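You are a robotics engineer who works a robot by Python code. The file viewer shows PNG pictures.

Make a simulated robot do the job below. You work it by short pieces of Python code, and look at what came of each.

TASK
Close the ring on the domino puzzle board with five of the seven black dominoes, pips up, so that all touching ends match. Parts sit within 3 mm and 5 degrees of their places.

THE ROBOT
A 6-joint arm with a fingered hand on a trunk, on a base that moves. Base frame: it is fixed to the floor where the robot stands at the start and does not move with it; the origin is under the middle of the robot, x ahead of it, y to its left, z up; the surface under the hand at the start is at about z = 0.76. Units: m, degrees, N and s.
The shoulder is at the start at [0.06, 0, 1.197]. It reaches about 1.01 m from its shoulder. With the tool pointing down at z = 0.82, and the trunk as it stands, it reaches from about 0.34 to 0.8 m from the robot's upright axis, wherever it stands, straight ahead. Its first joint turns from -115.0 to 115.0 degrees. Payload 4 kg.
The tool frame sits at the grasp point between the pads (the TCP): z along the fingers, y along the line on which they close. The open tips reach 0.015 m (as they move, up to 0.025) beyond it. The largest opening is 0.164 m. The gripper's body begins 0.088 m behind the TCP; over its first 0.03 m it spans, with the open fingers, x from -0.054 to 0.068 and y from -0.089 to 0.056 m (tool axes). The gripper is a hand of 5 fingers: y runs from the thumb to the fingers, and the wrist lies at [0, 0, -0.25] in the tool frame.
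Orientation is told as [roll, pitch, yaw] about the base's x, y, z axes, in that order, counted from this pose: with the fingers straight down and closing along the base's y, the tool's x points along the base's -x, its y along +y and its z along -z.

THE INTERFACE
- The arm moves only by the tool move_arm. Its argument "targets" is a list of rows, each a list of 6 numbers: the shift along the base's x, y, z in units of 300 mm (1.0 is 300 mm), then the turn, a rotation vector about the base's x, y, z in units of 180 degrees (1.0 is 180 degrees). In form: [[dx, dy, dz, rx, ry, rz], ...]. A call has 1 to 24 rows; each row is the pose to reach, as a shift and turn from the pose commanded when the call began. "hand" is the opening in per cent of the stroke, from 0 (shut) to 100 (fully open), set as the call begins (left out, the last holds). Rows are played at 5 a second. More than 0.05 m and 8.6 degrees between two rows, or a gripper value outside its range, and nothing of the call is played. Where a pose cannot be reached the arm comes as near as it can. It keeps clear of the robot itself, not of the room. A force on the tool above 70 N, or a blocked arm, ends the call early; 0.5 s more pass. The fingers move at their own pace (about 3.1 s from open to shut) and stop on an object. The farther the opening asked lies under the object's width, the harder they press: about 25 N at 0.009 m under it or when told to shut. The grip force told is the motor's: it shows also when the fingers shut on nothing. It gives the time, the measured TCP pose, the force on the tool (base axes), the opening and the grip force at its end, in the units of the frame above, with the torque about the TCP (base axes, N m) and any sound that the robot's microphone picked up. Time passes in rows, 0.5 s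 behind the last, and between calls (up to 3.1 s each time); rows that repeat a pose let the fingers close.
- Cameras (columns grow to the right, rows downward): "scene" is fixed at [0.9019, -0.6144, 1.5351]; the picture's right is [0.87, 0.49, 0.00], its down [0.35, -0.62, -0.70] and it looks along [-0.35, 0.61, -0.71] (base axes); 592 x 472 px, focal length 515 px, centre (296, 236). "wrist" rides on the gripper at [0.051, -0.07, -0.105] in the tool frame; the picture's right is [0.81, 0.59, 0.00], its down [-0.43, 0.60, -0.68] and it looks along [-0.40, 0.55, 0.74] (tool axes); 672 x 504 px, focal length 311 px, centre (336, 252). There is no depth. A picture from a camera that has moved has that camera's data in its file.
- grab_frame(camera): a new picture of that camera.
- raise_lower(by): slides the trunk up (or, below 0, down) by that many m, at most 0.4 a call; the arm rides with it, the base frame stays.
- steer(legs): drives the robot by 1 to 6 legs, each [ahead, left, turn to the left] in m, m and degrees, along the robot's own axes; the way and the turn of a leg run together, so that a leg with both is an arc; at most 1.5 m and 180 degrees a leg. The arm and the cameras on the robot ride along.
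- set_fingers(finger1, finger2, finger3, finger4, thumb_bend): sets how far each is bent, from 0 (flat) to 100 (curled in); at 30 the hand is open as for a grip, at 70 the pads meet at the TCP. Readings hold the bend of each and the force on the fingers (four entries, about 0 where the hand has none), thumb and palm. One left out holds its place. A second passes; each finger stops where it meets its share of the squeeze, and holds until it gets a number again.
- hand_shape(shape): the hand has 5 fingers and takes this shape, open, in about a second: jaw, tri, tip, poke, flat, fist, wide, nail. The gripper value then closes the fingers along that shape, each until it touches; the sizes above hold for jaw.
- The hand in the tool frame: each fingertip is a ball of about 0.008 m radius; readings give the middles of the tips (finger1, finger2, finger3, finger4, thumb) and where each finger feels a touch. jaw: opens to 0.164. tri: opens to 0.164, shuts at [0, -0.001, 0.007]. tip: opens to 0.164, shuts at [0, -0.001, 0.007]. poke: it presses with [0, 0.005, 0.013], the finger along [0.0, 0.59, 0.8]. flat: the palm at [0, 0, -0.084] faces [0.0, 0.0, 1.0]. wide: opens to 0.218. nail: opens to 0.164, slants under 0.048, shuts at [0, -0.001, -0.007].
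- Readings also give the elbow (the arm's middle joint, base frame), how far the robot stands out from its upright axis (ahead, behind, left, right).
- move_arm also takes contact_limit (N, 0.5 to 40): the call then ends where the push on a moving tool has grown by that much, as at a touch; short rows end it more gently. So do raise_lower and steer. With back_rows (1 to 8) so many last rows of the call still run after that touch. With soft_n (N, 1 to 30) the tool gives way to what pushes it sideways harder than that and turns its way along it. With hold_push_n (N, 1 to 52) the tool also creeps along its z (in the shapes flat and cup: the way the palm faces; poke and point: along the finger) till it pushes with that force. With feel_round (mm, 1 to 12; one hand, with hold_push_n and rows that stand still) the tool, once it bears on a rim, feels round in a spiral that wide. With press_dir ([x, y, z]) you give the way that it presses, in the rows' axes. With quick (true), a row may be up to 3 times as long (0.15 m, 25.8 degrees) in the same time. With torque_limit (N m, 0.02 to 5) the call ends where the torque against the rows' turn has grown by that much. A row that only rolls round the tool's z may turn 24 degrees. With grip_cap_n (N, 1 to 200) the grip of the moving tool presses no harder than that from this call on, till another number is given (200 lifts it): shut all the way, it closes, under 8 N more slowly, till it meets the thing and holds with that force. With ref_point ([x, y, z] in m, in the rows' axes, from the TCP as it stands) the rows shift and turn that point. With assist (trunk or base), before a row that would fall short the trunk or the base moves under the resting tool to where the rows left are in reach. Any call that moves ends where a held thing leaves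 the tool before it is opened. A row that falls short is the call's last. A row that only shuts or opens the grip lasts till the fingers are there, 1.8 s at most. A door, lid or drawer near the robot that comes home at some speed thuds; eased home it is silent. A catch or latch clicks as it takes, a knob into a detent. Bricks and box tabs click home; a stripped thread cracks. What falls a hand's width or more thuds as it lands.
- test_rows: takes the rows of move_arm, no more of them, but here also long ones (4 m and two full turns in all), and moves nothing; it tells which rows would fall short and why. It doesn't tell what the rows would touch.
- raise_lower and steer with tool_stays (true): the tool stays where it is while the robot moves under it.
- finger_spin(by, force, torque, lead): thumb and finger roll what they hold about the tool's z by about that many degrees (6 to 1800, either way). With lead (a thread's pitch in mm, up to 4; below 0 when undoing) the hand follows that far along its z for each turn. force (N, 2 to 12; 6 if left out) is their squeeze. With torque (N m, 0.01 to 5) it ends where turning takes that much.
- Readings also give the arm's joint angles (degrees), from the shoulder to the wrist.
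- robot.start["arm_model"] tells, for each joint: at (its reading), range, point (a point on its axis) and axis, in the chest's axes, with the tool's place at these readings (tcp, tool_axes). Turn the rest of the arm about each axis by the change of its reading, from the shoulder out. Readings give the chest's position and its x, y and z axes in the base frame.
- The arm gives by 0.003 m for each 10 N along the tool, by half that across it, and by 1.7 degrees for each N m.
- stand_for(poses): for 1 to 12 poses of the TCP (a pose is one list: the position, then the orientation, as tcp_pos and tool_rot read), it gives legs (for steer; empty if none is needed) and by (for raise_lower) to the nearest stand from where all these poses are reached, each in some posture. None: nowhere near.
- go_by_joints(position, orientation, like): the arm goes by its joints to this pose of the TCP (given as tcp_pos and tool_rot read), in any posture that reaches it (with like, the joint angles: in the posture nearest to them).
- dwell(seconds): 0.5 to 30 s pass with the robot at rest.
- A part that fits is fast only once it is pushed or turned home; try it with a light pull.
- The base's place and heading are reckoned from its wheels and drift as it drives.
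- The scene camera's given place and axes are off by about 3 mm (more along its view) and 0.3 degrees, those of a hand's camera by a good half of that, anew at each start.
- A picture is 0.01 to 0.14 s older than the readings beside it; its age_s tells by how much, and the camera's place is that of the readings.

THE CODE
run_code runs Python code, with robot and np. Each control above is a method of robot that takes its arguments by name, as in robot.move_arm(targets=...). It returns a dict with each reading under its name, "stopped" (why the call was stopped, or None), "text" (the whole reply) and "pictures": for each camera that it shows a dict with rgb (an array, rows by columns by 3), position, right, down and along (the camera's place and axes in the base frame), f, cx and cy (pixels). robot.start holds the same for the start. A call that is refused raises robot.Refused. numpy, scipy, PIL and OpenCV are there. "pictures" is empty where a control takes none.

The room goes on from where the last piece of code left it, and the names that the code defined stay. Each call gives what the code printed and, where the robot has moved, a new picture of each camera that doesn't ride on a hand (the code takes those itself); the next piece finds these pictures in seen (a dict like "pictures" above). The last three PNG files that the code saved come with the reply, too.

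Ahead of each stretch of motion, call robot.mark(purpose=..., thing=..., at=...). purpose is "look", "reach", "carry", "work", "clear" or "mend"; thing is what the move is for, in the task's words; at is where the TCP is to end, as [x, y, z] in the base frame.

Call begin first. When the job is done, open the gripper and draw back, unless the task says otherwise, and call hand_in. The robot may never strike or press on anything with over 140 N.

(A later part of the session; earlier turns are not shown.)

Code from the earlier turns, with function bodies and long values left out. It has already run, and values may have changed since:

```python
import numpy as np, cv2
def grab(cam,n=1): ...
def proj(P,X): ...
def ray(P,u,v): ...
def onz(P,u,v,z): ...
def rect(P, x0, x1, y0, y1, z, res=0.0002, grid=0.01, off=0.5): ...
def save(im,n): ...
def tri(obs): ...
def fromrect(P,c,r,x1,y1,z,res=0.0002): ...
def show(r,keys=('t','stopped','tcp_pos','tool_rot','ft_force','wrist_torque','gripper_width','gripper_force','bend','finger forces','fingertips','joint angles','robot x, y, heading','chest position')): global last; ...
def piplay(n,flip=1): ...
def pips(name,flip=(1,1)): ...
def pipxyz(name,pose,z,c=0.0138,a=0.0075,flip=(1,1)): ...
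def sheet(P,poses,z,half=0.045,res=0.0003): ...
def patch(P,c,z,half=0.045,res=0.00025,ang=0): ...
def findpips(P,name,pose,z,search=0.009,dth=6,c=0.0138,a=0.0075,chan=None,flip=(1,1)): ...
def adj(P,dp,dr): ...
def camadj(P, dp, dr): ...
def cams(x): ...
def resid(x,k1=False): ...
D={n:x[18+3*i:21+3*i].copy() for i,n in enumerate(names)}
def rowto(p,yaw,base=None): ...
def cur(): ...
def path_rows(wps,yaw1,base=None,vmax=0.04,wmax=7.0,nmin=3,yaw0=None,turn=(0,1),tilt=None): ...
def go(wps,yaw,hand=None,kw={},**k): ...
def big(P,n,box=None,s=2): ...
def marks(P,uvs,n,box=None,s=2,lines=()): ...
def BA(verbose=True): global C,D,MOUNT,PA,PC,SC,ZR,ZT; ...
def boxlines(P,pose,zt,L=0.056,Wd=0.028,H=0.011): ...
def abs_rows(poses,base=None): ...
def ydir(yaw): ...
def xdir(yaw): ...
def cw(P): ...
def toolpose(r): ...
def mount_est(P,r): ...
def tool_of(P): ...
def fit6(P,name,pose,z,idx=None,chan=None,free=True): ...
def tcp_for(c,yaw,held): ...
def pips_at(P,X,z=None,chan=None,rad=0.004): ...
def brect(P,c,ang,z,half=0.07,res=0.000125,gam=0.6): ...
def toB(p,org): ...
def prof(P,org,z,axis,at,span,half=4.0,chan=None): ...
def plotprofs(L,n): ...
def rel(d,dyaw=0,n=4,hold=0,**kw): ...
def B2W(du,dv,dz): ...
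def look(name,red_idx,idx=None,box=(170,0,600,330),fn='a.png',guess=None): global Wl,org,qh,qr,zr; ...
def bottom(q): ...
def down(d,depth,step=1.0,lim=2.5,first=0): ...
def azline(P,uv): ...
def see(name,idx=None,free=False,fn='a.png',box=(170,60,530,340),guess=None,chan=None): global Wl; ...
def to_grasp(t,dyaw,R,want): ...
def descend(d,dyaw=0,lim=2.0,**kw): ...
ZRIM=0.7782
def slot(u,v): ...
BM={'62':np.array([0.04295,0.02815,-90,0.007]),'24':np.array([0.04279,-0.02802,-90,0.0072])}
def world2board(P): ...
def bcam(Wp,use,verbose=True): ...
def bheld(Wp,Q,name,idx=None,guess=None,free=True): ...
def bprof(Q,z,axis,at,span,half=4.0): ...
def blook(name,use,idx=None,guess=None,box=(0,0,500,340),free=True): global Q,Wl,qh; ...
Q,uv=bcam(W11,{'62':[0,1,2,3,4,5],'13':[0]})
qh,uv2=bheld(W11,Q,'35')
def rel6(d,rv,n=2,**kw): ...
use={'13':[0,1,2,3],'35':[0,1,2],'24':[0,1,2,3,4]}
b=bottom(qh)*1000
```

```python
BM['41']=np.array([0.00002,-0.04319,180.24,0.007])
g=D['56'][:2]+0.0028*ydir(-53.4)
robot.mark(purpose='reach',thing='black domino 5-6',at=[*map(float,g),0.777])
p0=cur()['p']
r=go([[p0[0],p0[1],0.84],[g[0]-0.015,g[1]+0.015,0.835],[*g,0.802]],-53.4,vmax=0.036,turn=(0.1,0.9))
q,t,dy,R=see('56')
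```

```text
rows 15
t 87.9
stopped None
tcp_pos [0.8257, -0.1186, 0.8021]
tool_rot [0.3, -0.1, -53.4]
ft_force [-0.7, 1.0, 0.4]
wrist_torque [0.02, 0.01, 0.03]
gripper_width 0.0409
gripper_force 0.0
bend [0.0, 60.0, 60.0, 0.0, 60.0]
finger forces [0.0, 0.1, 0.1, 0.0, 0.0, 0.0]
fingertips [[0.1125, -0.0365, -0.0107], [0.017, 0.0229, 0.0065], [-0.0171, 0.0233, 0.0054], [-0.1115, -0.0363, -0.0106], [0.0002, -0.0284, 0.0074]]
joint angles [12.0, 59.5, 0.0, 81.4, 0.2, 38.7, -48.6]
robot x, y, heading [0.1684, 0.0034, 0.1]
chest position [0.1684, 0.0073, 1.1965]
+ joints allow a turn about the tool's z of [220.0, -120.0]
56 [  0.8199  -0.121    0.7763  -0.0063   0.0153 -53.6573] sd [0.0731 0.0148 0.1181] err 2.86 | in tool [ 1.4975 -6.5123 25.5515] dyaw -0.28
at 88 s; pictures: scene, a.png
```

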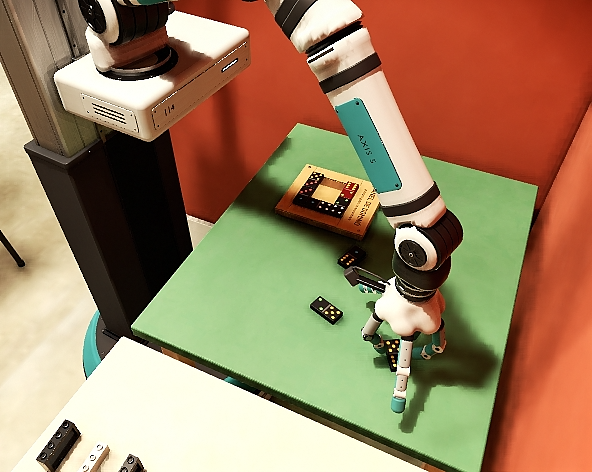

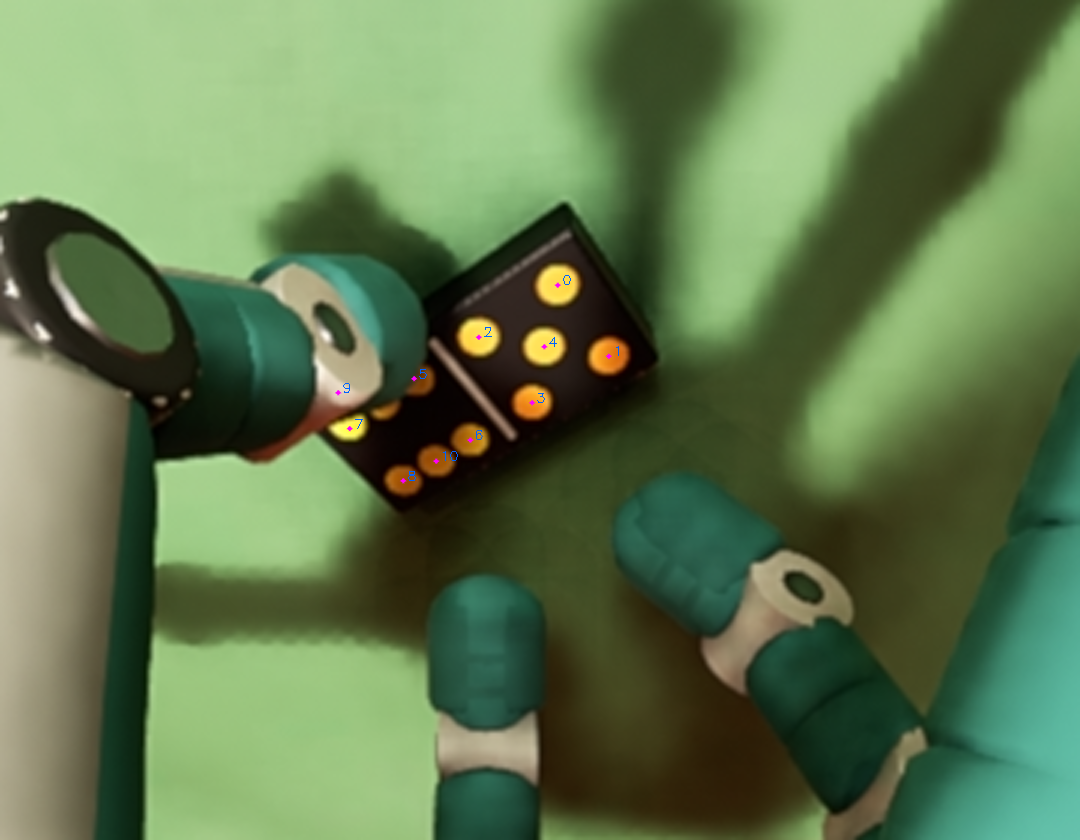

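```python
q,t,dy,R=see('56',idx=[0,1,2,3,4,6,8,10])
d=to_grasp(t,dy,R,[0,-0.003,0.0053]); print(d)
assert np.abs(d[:2]).max()<0.006 and 0.023<-d[2]<0.028
r=descend(d,dy,hand=28)
q,t,dy,R=see('56',box=(170,100,530,380))
if r['stopped'] is None and abs(t[0])<0.003 and abs(t[1]+0.003)<0.003 and 0.004<t[2]<0.0058:
    r=robot.move_arm(targets=[[0,0,0,0,0,0]]*2,hand=0,grip_cap_n=8); show(r)
    q,t,dy,R=see('56',box=(170,100,530,380),free=True)
```

```text
56 [  0.8229  -0.1205   0.7716  -0.0001   0.     -53.347 ] sd [0.0982 0.0179 0.1616] err 0.05 | in tool [ 0.1568 -3.8662 30.2463] dyaw 0.03
[-0.0006 -0.0004 -0.0249]
t 89.4
stopped None
tcp_pos [0.8251, -0.1205, 0.7774]
tool_rot [0.3, -0.1, -53.4]
ft_force [0.0, 0.1, 0.1]
wrist_torque [0.04, -0.01, -0.02]
gripper_width 0.0458
gripper_force 0.1
bend [0.0, 59.0, 59.0, 0.0, 59.0]
finger forces [0.0, 0.0, 0.1, 0.0, 0.0, 0.0]
fingertips [[0.1124, -0.0357, -0.0107], [0.0174, 0.0251, 0.0064], [-0.0178, 0.0253, 0.006], [-0.1115, -0.0363, -0.0106], [-0.0005, -0.0307, 0.0065]]
joint angles [12.1, 62.6, 0.0, 79.8, 0.2, 37.1, -48.7]
robot x, y, heading [0.1684, 0.0034, 0.1]
chest position [0.1685, 0.0074, 1.1965]
+ joints allow a turn about the tool's z of [220.0, -120.0]
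56 [  0.8236  -0.1206   0.7713   0.0003  -0.     -53.4701] sd [0.0716 0.0134 0.0943] err 0.06 | in tool [ 0.4433 -3.0255  5.3051] dyaw -0.02
t 91.1
stopped None
tcp_pos [0.8252, -0.1206, 0.7776]
tool_rot [0.3, -0.2, -53.4]
ft_force [0.5, 0.2, 0.7]
wrist_torque [-0.01, 0.01, -0.02]
gripper_width 0.028
gripper_force 8.1
bend [16.0, 63.0, 63.0, 16.0, 63.0]
finger forces [0.0, 3.8, 3.5, 0.0, 7.3, 0.0]
fingertips [[0.1012, -0.0327, -0.0021], [0.0129, 0.0176, 0.006], [-0.0123, 0.0181, 0.0057], [-0.1012, -0.0323, -0.0015], [0.0001, -0.0212, 0.0067]]
joint angles [12.1, 62.6, 0.0, 79.8, 0.2, 37.1, -48.7]
robot x, y, heading [0.1684, 0.0034, 0.1]
chest position [0.1685, 0.0073, 1.1965]
+ mean force [-0.02, 0.0, 0.4]
+ touch [None, [0.0137, 0.0123, 0.0063], [-0.0118, 0.0119, 0.0056], None, [-0.0006, -0.0157, 0.0072]]
+ joints allow a turn about the tool's z of [220.0, -120.0]
56 [  0.8244  -0.12     0.7717   0.2177   0.8215 -53.3588] sd [0.108  0.0136 0.1428] err 0.06 | in tool [ 0.4943 -2.1048  5.1146] dyaw 0.08
at 91 s; pictures: scene, a.png
```

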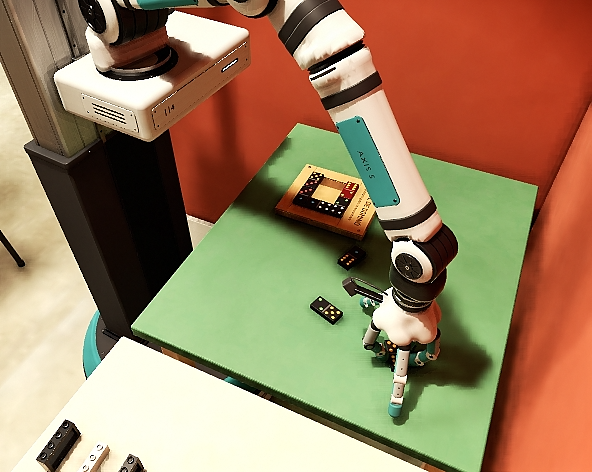

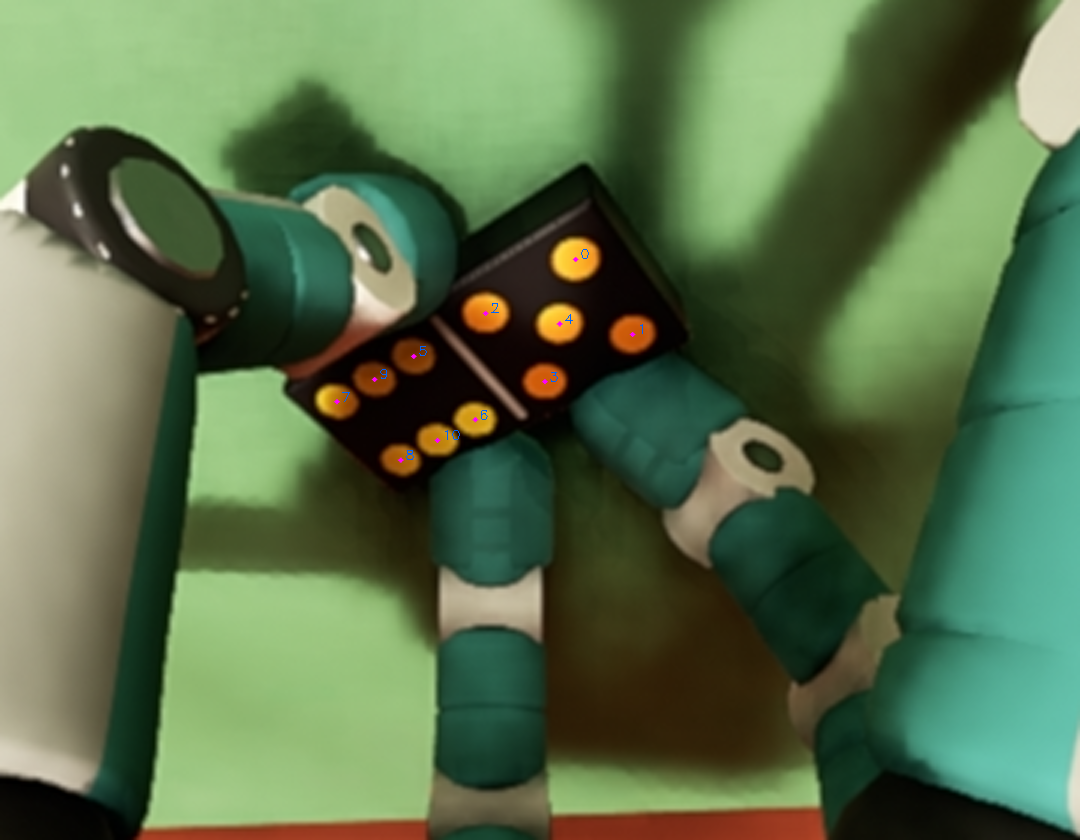

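```python
HELD=t.copy(); HYAW=dy
yaw=4.7-dy; g=tcp_for(slot(0.35,42.3),yaw,HELD); zt=ZRIM-0.001+0.011+HELD[2]
robot.mark(purpose='carry',thing='black domino 5-6',at=[*map(float,g),float(zt)])
p0=cur()['p']
r=go([[p0[0],p0[1],0.83],[*g,0.84],[*g,zt+0.013]],yaw,vmax=0.036,turn=(0.1,0.88))
W14=grab('wrist',6); big(W14,'b.png')
```

```text
rows 17
t 94.9
stopped None
tcp_pos [0.5364, 0.2232, 0.804]
tool_rot [-0.1, 0.0, 4.6]
ft_force [-0.2, 0.9, -1.5]
wrist_torque [0.03, -0.04, 0.03]
gripper_width 0.0287
gripper_force 8.7
bend [27.0, 63.0, 64.0, 27.0, 63.0]
finger forces [0.0, 4.1, 4.4, 0.0, 8.6, 0.0]
fingertips [[0.0891, -0.0296, 0.0053], [0.0129, 0.0176, 0.006], [-0.0133, 0.0175, 0.0068], [-0.0886, -0.0291, 0.0046], [0.0001, -0.0212, 0.0067]]
joint angles [-34.6, 39.7, 0.0, 128.5, 0.0, 11.9, -59.9]
robot x, y, heading [0.1684, 0.0034, 0.1]
chest position [0.167, 0.0096, 1.1974]
+ touch [None, [0.0131, 0.0111, 0.0063], [-0.0128, 0.0118, 0.0068], None, [0.0, -0.0161, 0.0063]]
+ joints allow a turn about the tool's z of [230.0, -110.0]
at 95 s; pictures: scene, b.png
```

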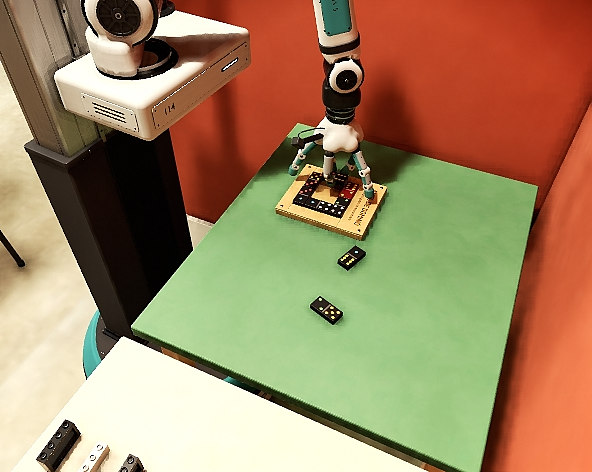

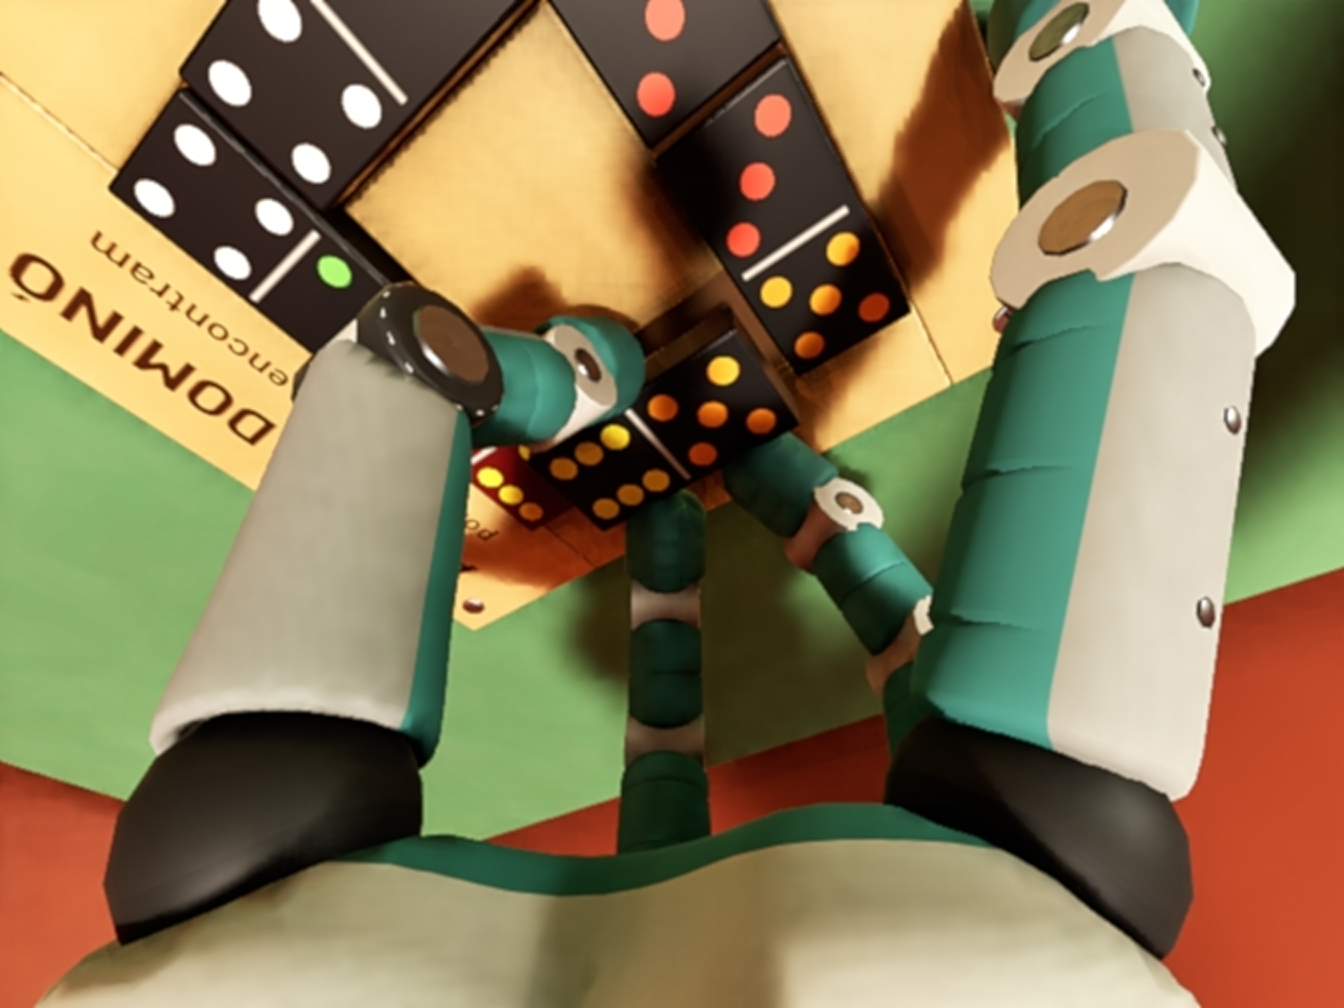

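```python
use={'35':list(range(8)),'24':[1,2,3,4,5],'62':[1,3,5]}
blook('56',use,box=(40,0,520,320))
save(brect(Q,[0,0],0,-0.001,half=0.075,res=0.00014),'b.png')
```

```text
cam shift mm [0.1925 0.1988 0.761 ] rot deg [-0.0964  0.2254 -0.1982] res [0.05 0.12 0.08 0.07 0.09 0.15 0.16 0.06 0.04 0.12 0.05 0.05 0.02 0.09 0.08 0.16]
56 top [ 1.79 43.64 21.73] rpy [ 0.57 -0.3  -0.26] | bottom [ 1.85 43.75 10.73] sd [0.06 0.08 0.14] err 0.071
at 95 s; pictures: a.png, b.png
```

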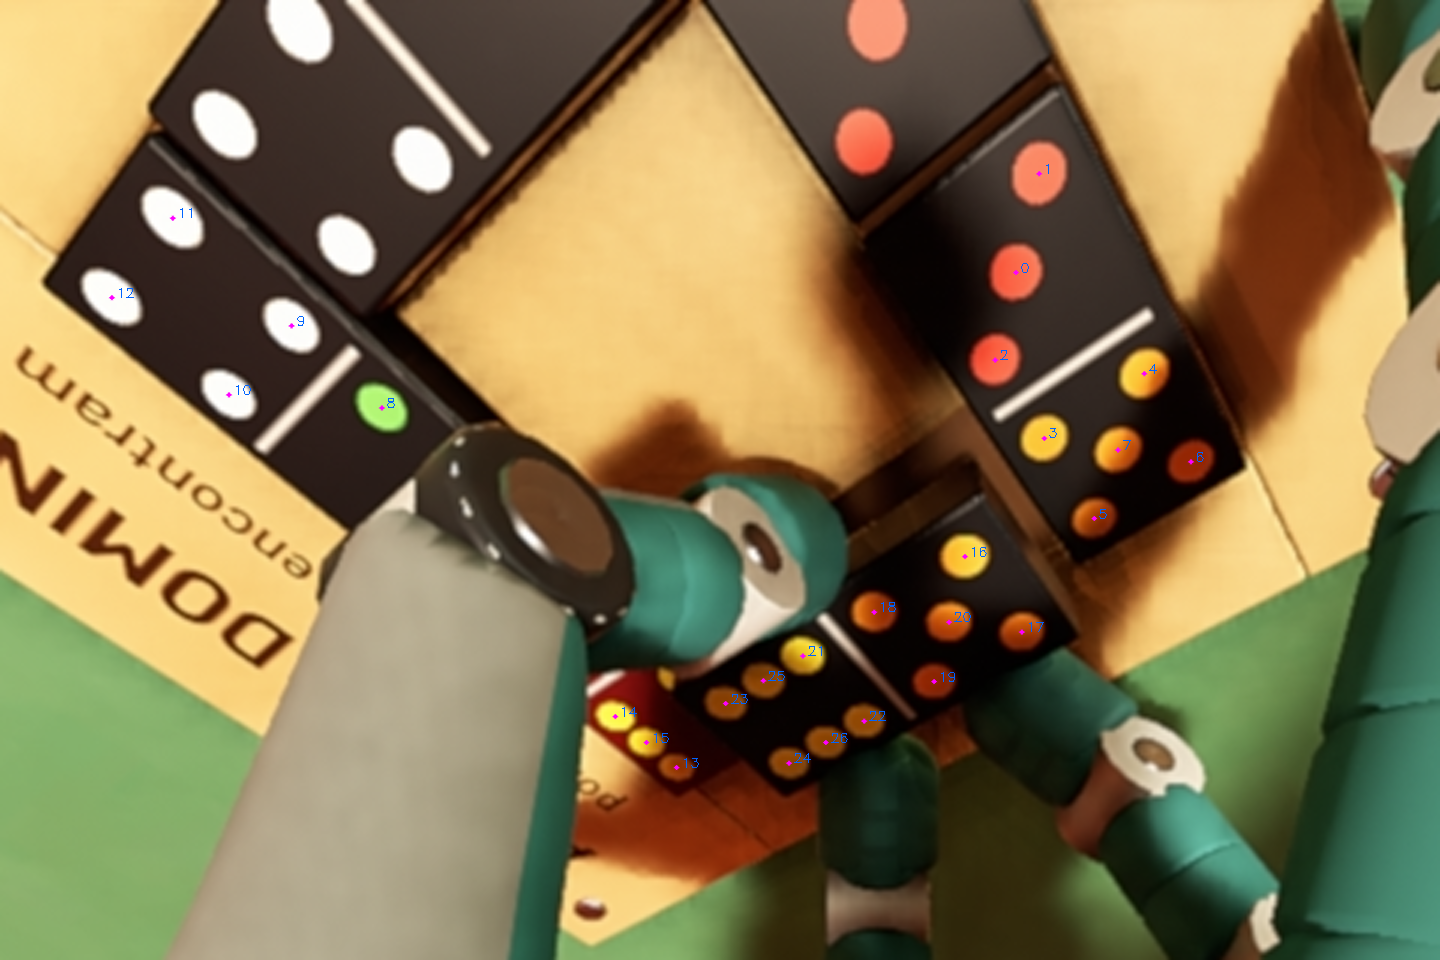

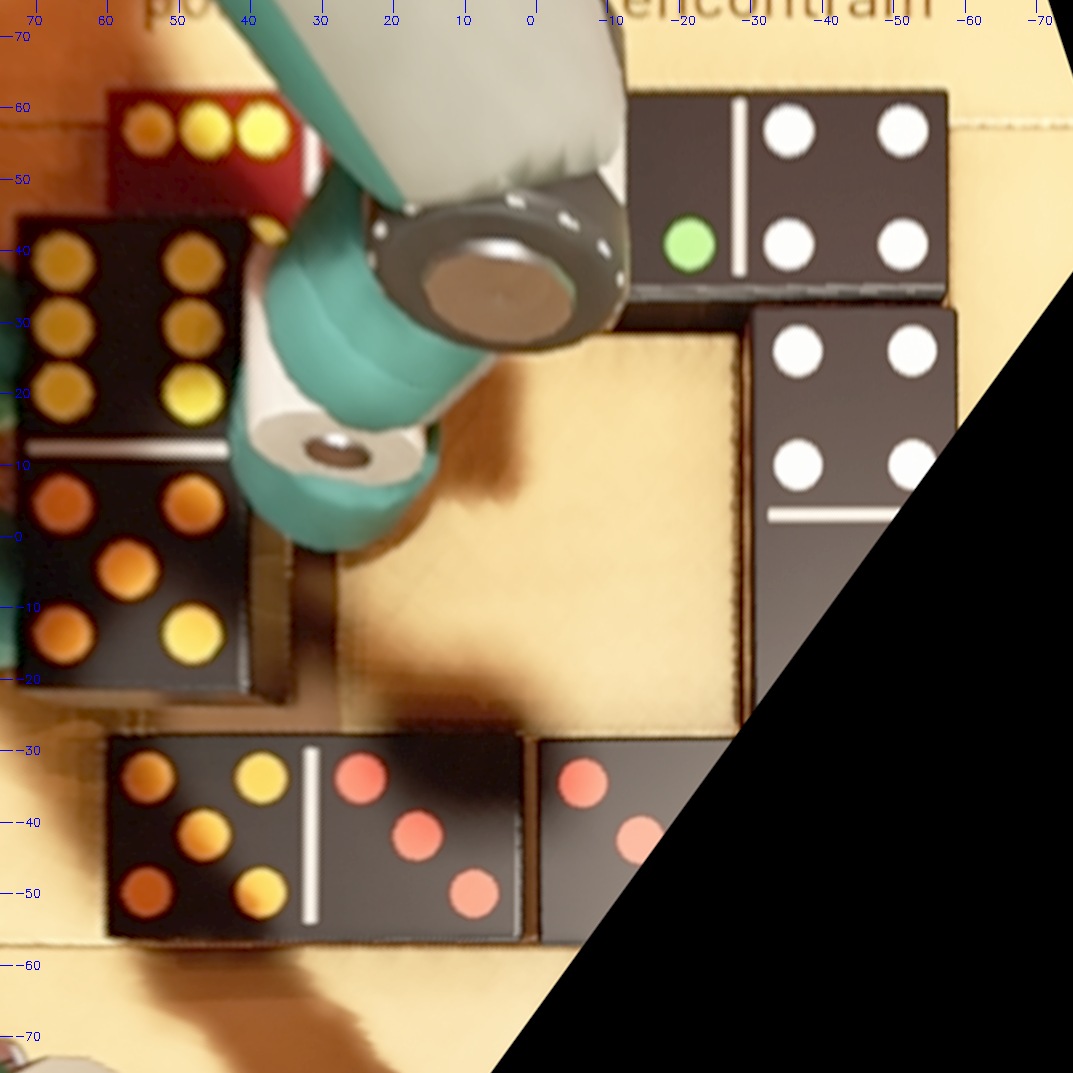

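```python
rel(B2W(-1.5,-1.45,-2.2),dyaw=0.2,n=2,hold=0)
blook('56',use,box=(40,0,520,320))
```

```text
t 95.6
stopped None
tcp_pos [0.5338, 0.2208, 0.8034]
tool_rot [0.0, 0.0, 4.6]
ft_force [0.0, 0.1, -1.4]
wrist_torque [0.04, 0.02, 0.01]
gripper_width 0.0287
gripper_force 8.5
bend [27.0, 63.0, 64.0, 27.0, 63.0]
finger forces [0.1, 4.2, 4.4, 0.0, 8.5, 0.0]
fingertips [[0.0891, -0.0296, 0.0053], [0.0129, 0.0176, 0.006], [-0.0133, 0.0175, 0.0068], [-0.0886, -0.0291, 0.0046], [0.0001, -0.0212, 0.0067]]
joint angles [-34.6, 39.9, 0.0, 128.9, 0.2, 11.3, -60.1]
robot x, y, heading [0.1684, 0.0034, 0.1]
chest position [0.1668, 0.0096, 1.1974]
+ touch [None, [0.0129, 0.0123, 0.0053], [-0.0133, 0.0117, 0.0061], None, [0.0, -0.016, 0.0061]]
+ joints allow a turn about the tool's z of [230.0, -110.0]
cam shift mm [ 0.5872 -0.4704  1.2151] rot deg [-0.1564  0.1579 -0.1384] res [0.02 0.12 0.04 0.01 0.03 0.12 0.14 0.08 0.03 0.11 0.03 0.05 0.02 0.07 0.03 0.11]
56 top [-0.89 42.25 19.9 ] rpy [ 0.66 -0.29 -0.41] | bottom [-0.84 42.38  8.9 ] sd [0.06 0.08 0.14] err 0.08
at 96 s; pictures: scene, a.png
```

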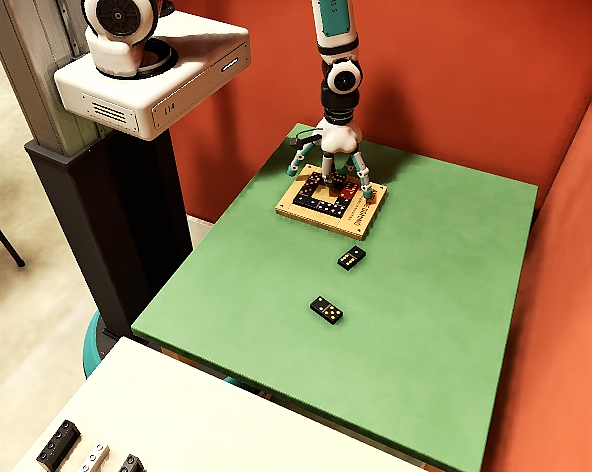

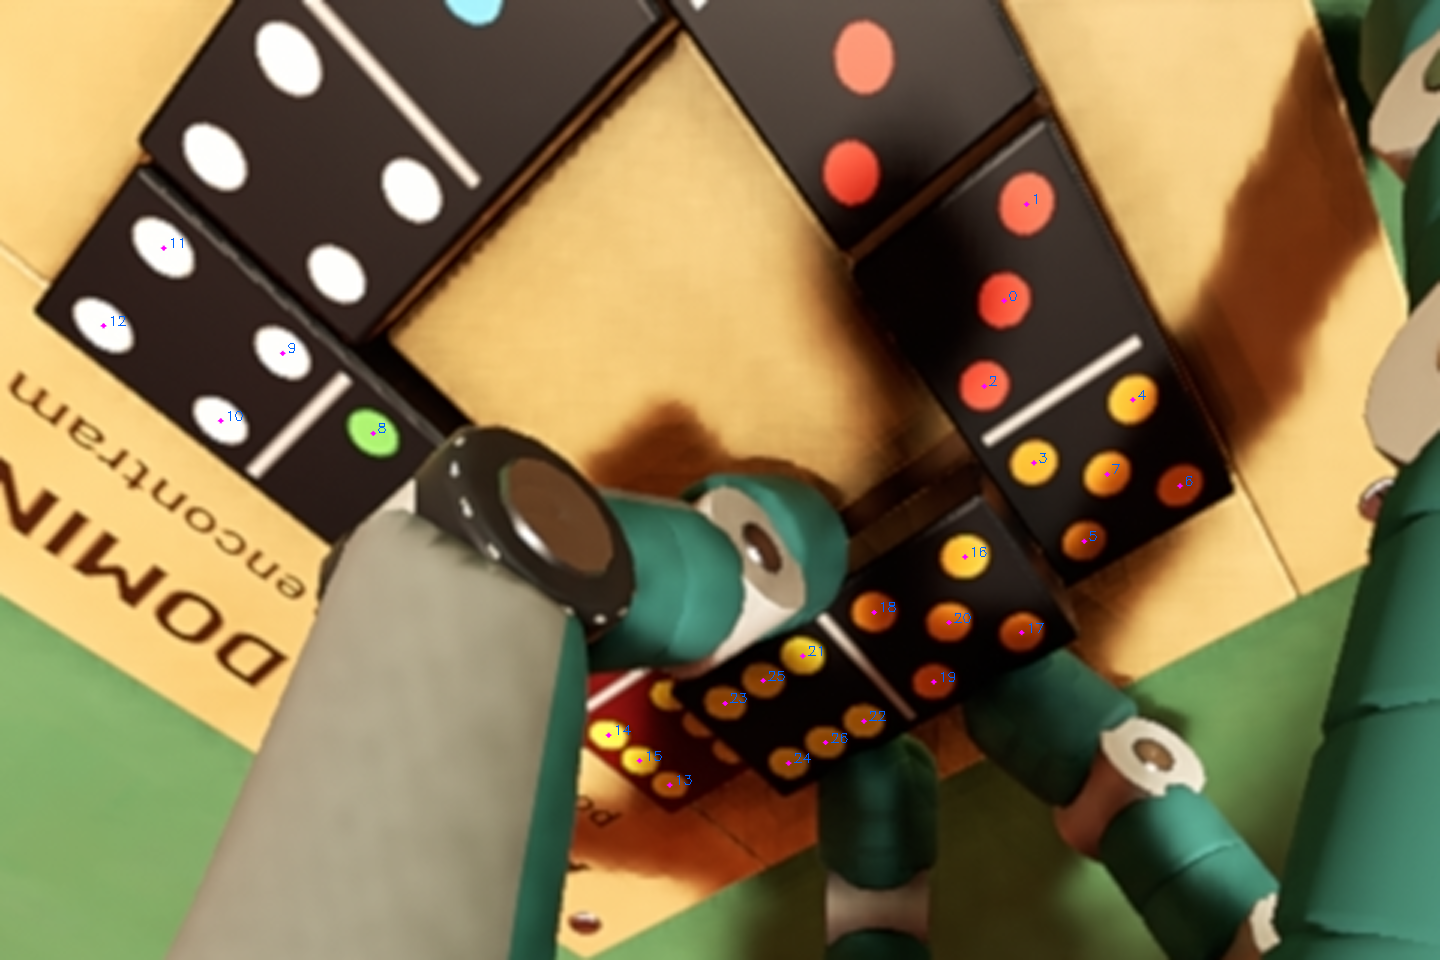

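```python
rel(B2W(0.9,0.0,-1.0),dyaw=0.4,n=2,contact_limit=2)
use['62']=[1,5]
blook('56',use,box=(40,0,520,320))
```

```text
t 96.3
stopped None
tcp_pos [0.536, 0.2217, 0.8014]
tool_rot [-0.1, 0.1, 5.1]
ft_force [0.1, 0.0, 0.1]
wrist_torque [-0.03, 0.0, 0.04]
gripper_width 0.0287
gripper_force 8.4
bend [27.0, 63.0, 64.0, 27.0, 63.0]
finger forces [0.0, 4.2, 4.4, 0.0, 8.7, 0.0]
fingertips [[0.0891, -0.0296, 0.0053], [0.0129, 0.0176, 0.006], [-0.0133, 0.0175, 0.0068], [-0.0886, -0.0291, 0.0046], [0.0001, -0.0212, 0.0067]]
joint angles [-34.4, 40.2, 0.0, 128.5, 0.1, 11.4, -60.7]
robot x, y, heading [0.1684, 0.0034, 0.1]
chest position [0.1669, 0.0096, 1.1974]
+ touch [None, [0.0133, 0.012, 0.0055], [-0.0129, 0.0115, 0.0058], None, [0.0009, -0.0155, 0.0061]]
+ joints allow a turn about the tool's z of [230.0, -110.0]
cam shift mm [-0.7537  0.3721  0.4618] rot deg [-0.233   0.231  -0.2058] res [0.05 0.13 0.1  0.02 0.06 0.06 0.13 0.01 0.04 0.08 0.03 0.04 0.04 0.05 0.06]
56 top [ 1.   41.86 18.39] rpy [ 0.59 -0.25  0.05] | bottom [ 1.05 41.97  7.39] sd [0.06 0.08 0.14] err 0.078
at 96 s; pictures: scene, a.png
```

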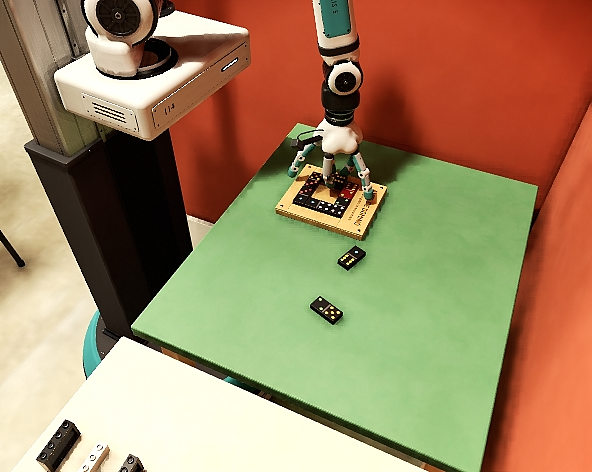

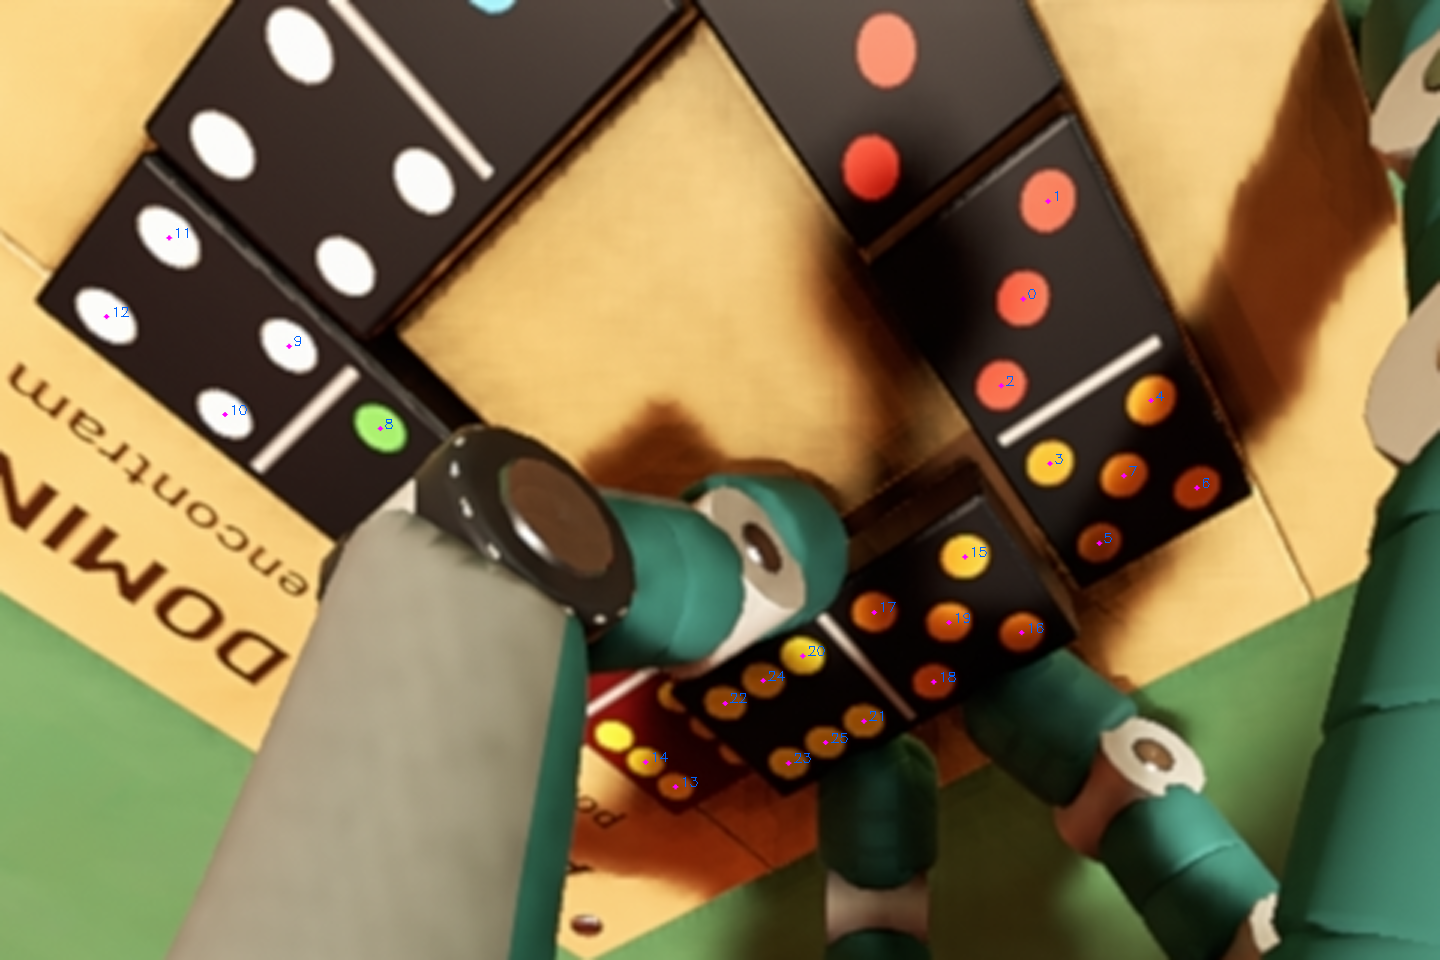

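```python
down((-0.25,0.1),5.2,step=1.3,lim=1.8)
blook('56',use,box=(40,0,520,320))
```

```text
t 97.3
stopped None
tcp_pos [0.5344, 0.221, 0.7969]
tool_rot [-0.1, 0.1, 5.1]
ft_force [-0.2, 0.0, -0.3]
wrist_torque [-0.04, -0.06, 0.0]
gripper_width 0.0286
gripper_force 8.0
bend [27.0, 63.0, 63.0, 27.0, 63.0]
finger forces [0.0, 4.6, 3.8, 0.0, 8.3, 0.1]
fingertips [[0.0891, -0.0296, 0.0053], [0.0129, 0.0176, 0.006], [-0.0132, 0.0179, 0.0061], [-0.0886, -0.0291, 0.0046], [0.0004, -0.0218, 0.0056]]
joint angles [-34.6, 40.9, 0.0, 128.3, 0.1, 10.9, -60.6]
robot x, y, heading [0.1684, 0.0034, 0.1]
chest position [0.1669, 0.0096, 1.1974]
+ touch [None, [0.0129, 0.0123, 0.0057], [-0.0131, 0.0125, 0.0065], None, [-0.0001, -0.0163, 0.0069]]
+ joints allow a turn about the tool's z of [230.0, -110.0]
cam shift mm [-0.9819 -0.2317  1.3423] rot deg [-0.139   0.1802 -0.1981] res [0.02 0.19 0.1  0.06 0.07 0.07 0.16 0.07 0.03 0.11 0.01 0.07 0.06 0.05 0.23]
56 top [ 0.15 42.48 14.29] rpy [0.24 0.52 0.27] | bottom [ 0.05 42.52  3.29] sd [0.06 0.09 0.14] err 0.075
at 97 s; pictures: scene, a.png
```

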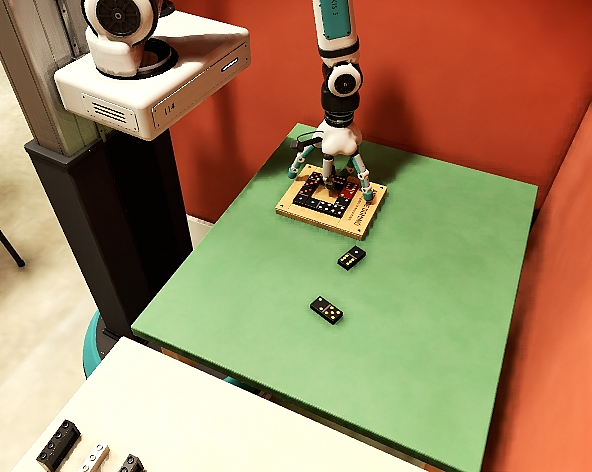

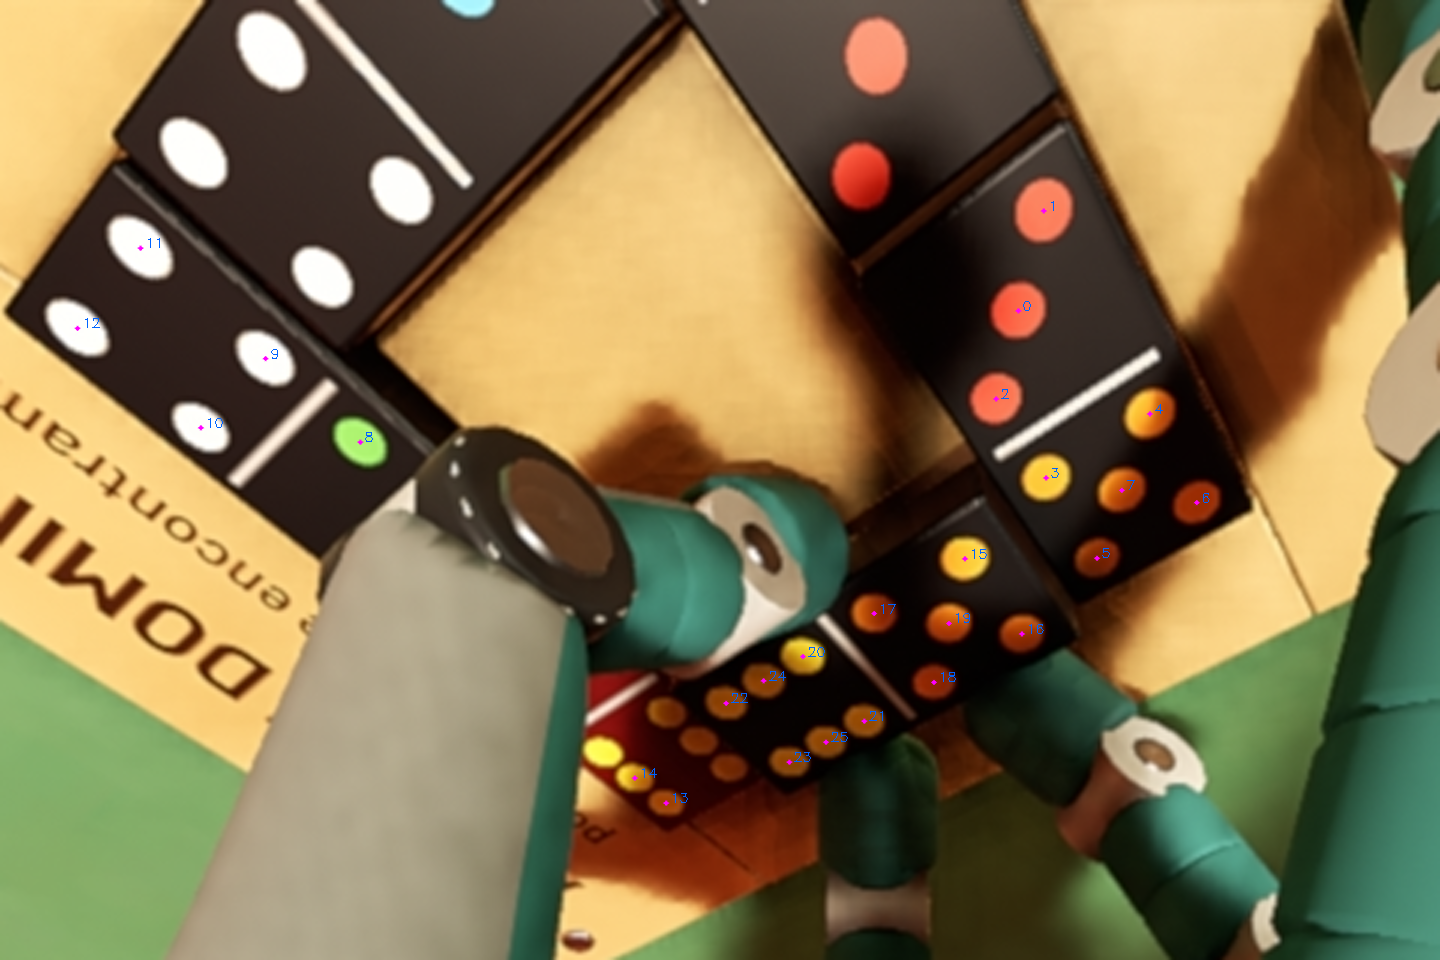

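```python
down((0.0,0.0),3.6,step=1.2,lim=2)
use['24']=[1,2,3,4]
blook('56',use,box=(40,0,520,320))
b=bottom(qh)*1000
if abs(b[1]-42.35)<0.5 and b[2]<1.0:
    robot.mark(purpose='clear',thing='black domino 5-6',at=[0.535,0.221,0.86])
    r=robot.move_arm(targets=[[0,0,0,0,0,0],[0,0,0.002/0.3,0,0,0]],hand=25); show(r)
    gq=qh.copy(); gq[2]=0.007
    blook('56',{'35':list(range(8)),'24':[2,3,4],'62':[1,5]},box=(40,0,520,320),guess=gq)
```

```text
t 98.8
stopped stopped in row 3: the force on the tool changed by as much as was asked; the commanded pose now lies on the row's line, as far along as the tool got
tcp_pos [0.5342, 0.2215, 0.7942]
tool_rot [-0.1, 0.1, 5.1]
ft_force [0.3, 0.4, 0.1]
wrist_torque [0.0, 0.01, 0.03]
gripper_width 0.0287
gripper_force 8.2
bend [27.0, 63.0, 63.0, 27.0, 63.0]
finger forces [0.0, 4.6, 4.0, 0.0, 9.3, 0.0]
fingertips [[0.0891, -0.0296, 0.0053], [0.0129, 0.0176, 0.006], [-0.0132, 0.0179, 0.0061], [-0.0886, -0.0291, 0.0046], [-0.0002, -0.0216, 0.0058]]
joint angles [-34.6, 41.5, 0.0, 128.1, 0.0, 10.5, -60.4]
robot x, y, heading [0.1684, 0.0034, 0.1]
chest position [0.1669, 0.0096, 1.1974]
+ touch [None, [0.0133, 0.0116, 0.007], [-0.0133, 0.0115, 0.0062], None, [0.0004, -0.0161, 0.0071]]
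+ joints allow a turn about the tool's z of [230.0, -110.0]
+ stopped in row 3 the force on the tool changed by as much as was asked; the commanded pose now lies on the row's line, as far along as the tool got
cam shift mm [ 0.3494 -1.0368  0.9654] rot deg [ 0.0177  0.0837 -0.4287] res [0.35 0.55 0.24 0.21 0.2  0.32 0.35 0.2  0.3  0.05 0.27 0.38 1.18 1.18]
56 top [ 0.73 42.59 10.07] rpy [0.16 0.58 0.04] | bottom [ 0.62 42.63 -0.93] sd [0.06 0.09 0.14] err 0.066
t 100.5
stopped None
tcp_pos [0.5344, 0.2207, 0.7943]
tool_rot [-0.1, 0.1, 5.1]
ft_force [0.7, 0.1, -1.2]
wrist_torque [-0.01, 0.0, 0.0]
gripper_width 0.0409
gripper_force 0.1
bend [9.0, 63.0, 63.0, 11.0, 60.0]
finger forces [0.1, 0.0, 0.0, 0.0, 0.0, 0.0]
fingertips [[0.1079, -0.035, -0.0066], [0.0151, 0.0196, 0.0044], [-0.014, 0.0192, 0.0055], [-0.1076, -0.0351, -0.0067], [0.0002, -0.0236, 0.0041]]
joint angles [-34.6, 41.3, 0.0, 128.1, 0.1, 10.6, -60.5]
robot x, y, heading [0.1684, 0.0034, 0.1]
chest position [0.1669, 0.0096, 1.1974]
+ joints allow a turn about the tool's z of [230.0, -110.0]
cam shift mm [0.3384 0.2266 0.1453] rot deg [-0.0838  0.2245 -0.4584] res [0.34 0.41 0.31 0.22 0.18 0.33 0.35 0.19 0.02 0.3  0.32 1.06 1.18]
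56 top [ 0.68 42.42  6.72] rpy [0.02 0.12 0.13] | bottom [ 0.66 42.43 -4.28] sd [0.06 0.09 0.15] err 0.072
at 100 s; pictures: scene, a.png
```

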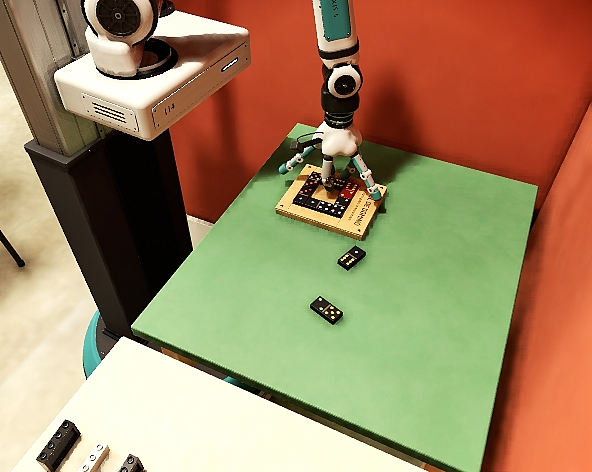

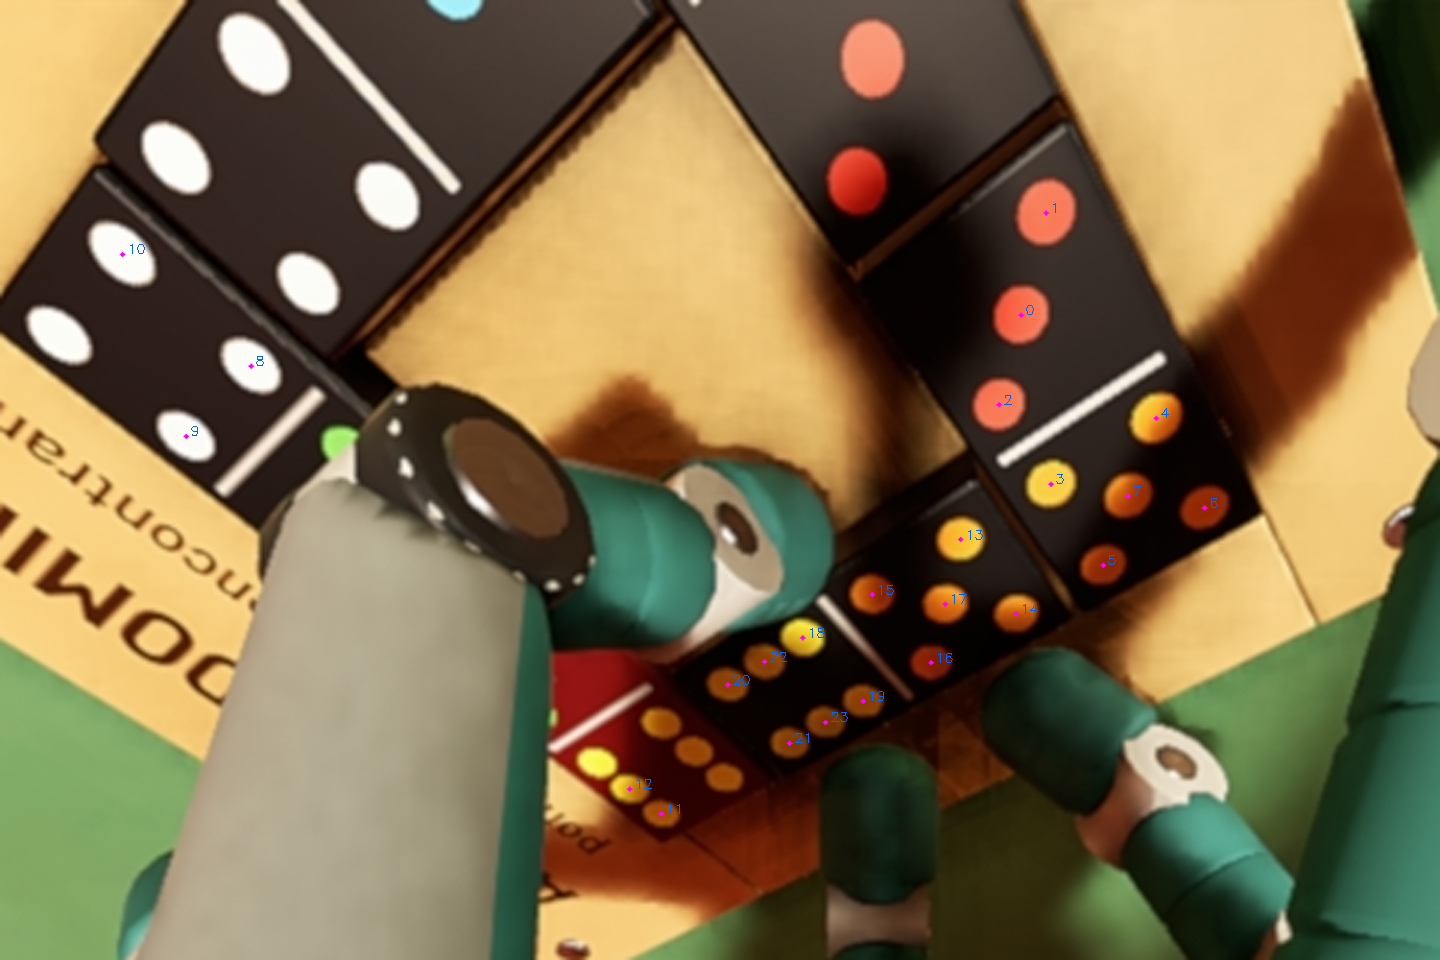

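```python
BM['56']=np.array([0.0005,0.0424,0.1,0.007])
robot.mark(purpose='clear',thing='domino puzzle board',at=[0.55,0.07,0.95])
p0=cur()['p']
r=go([[p0[0],p0[1],0.88],[0.55,0.07,0.95]],4.7,hand=100,vmax=0.026)
WF=grab('wrist',8); SF=grab('scene',6); big(WF,'b.png'); big(SF,'c.png',(255,140,415,340),6)
```

```text
rows 12
t 103.4
stopped None
tcp_pos [0.5501, 0.0701, 0.9487]
tool_rot [-0.1, 0.1, 5.1]
ft_force [-1.0, -0.1, 0.9]
wrist_torque [0.02, -0.02, -0.01]
gripper_width 0.1638
gripper_force 0.0
bend [0.0, 30.0, 30.0, 0.0, 30.0]
finger forces [0.0, 0.0, 0.0, 0.0, 0.0, 0.1]
fingertips [[0.1136, -0.0377, -0.011], [0.0522, 0.0727, 0.0071], [-0.0525, 0.0732, 0.0067], [-0.1121, -0.0362, -0.0093], [0.0003, -0.0913, 0.007]]
joint angles [-10.8, 10.4, 0.0, 141.0, 0.0, 28.6, -84.2]
robot x, y, heading [0.1684, 0.0034, 0.1]
chest position [0.1677, 0.0068, 1.1963]
+ joints allow a turn about the tool's z of [250.0, -90.0]
at 103 s; pictures: scene, b.png, c.png
```

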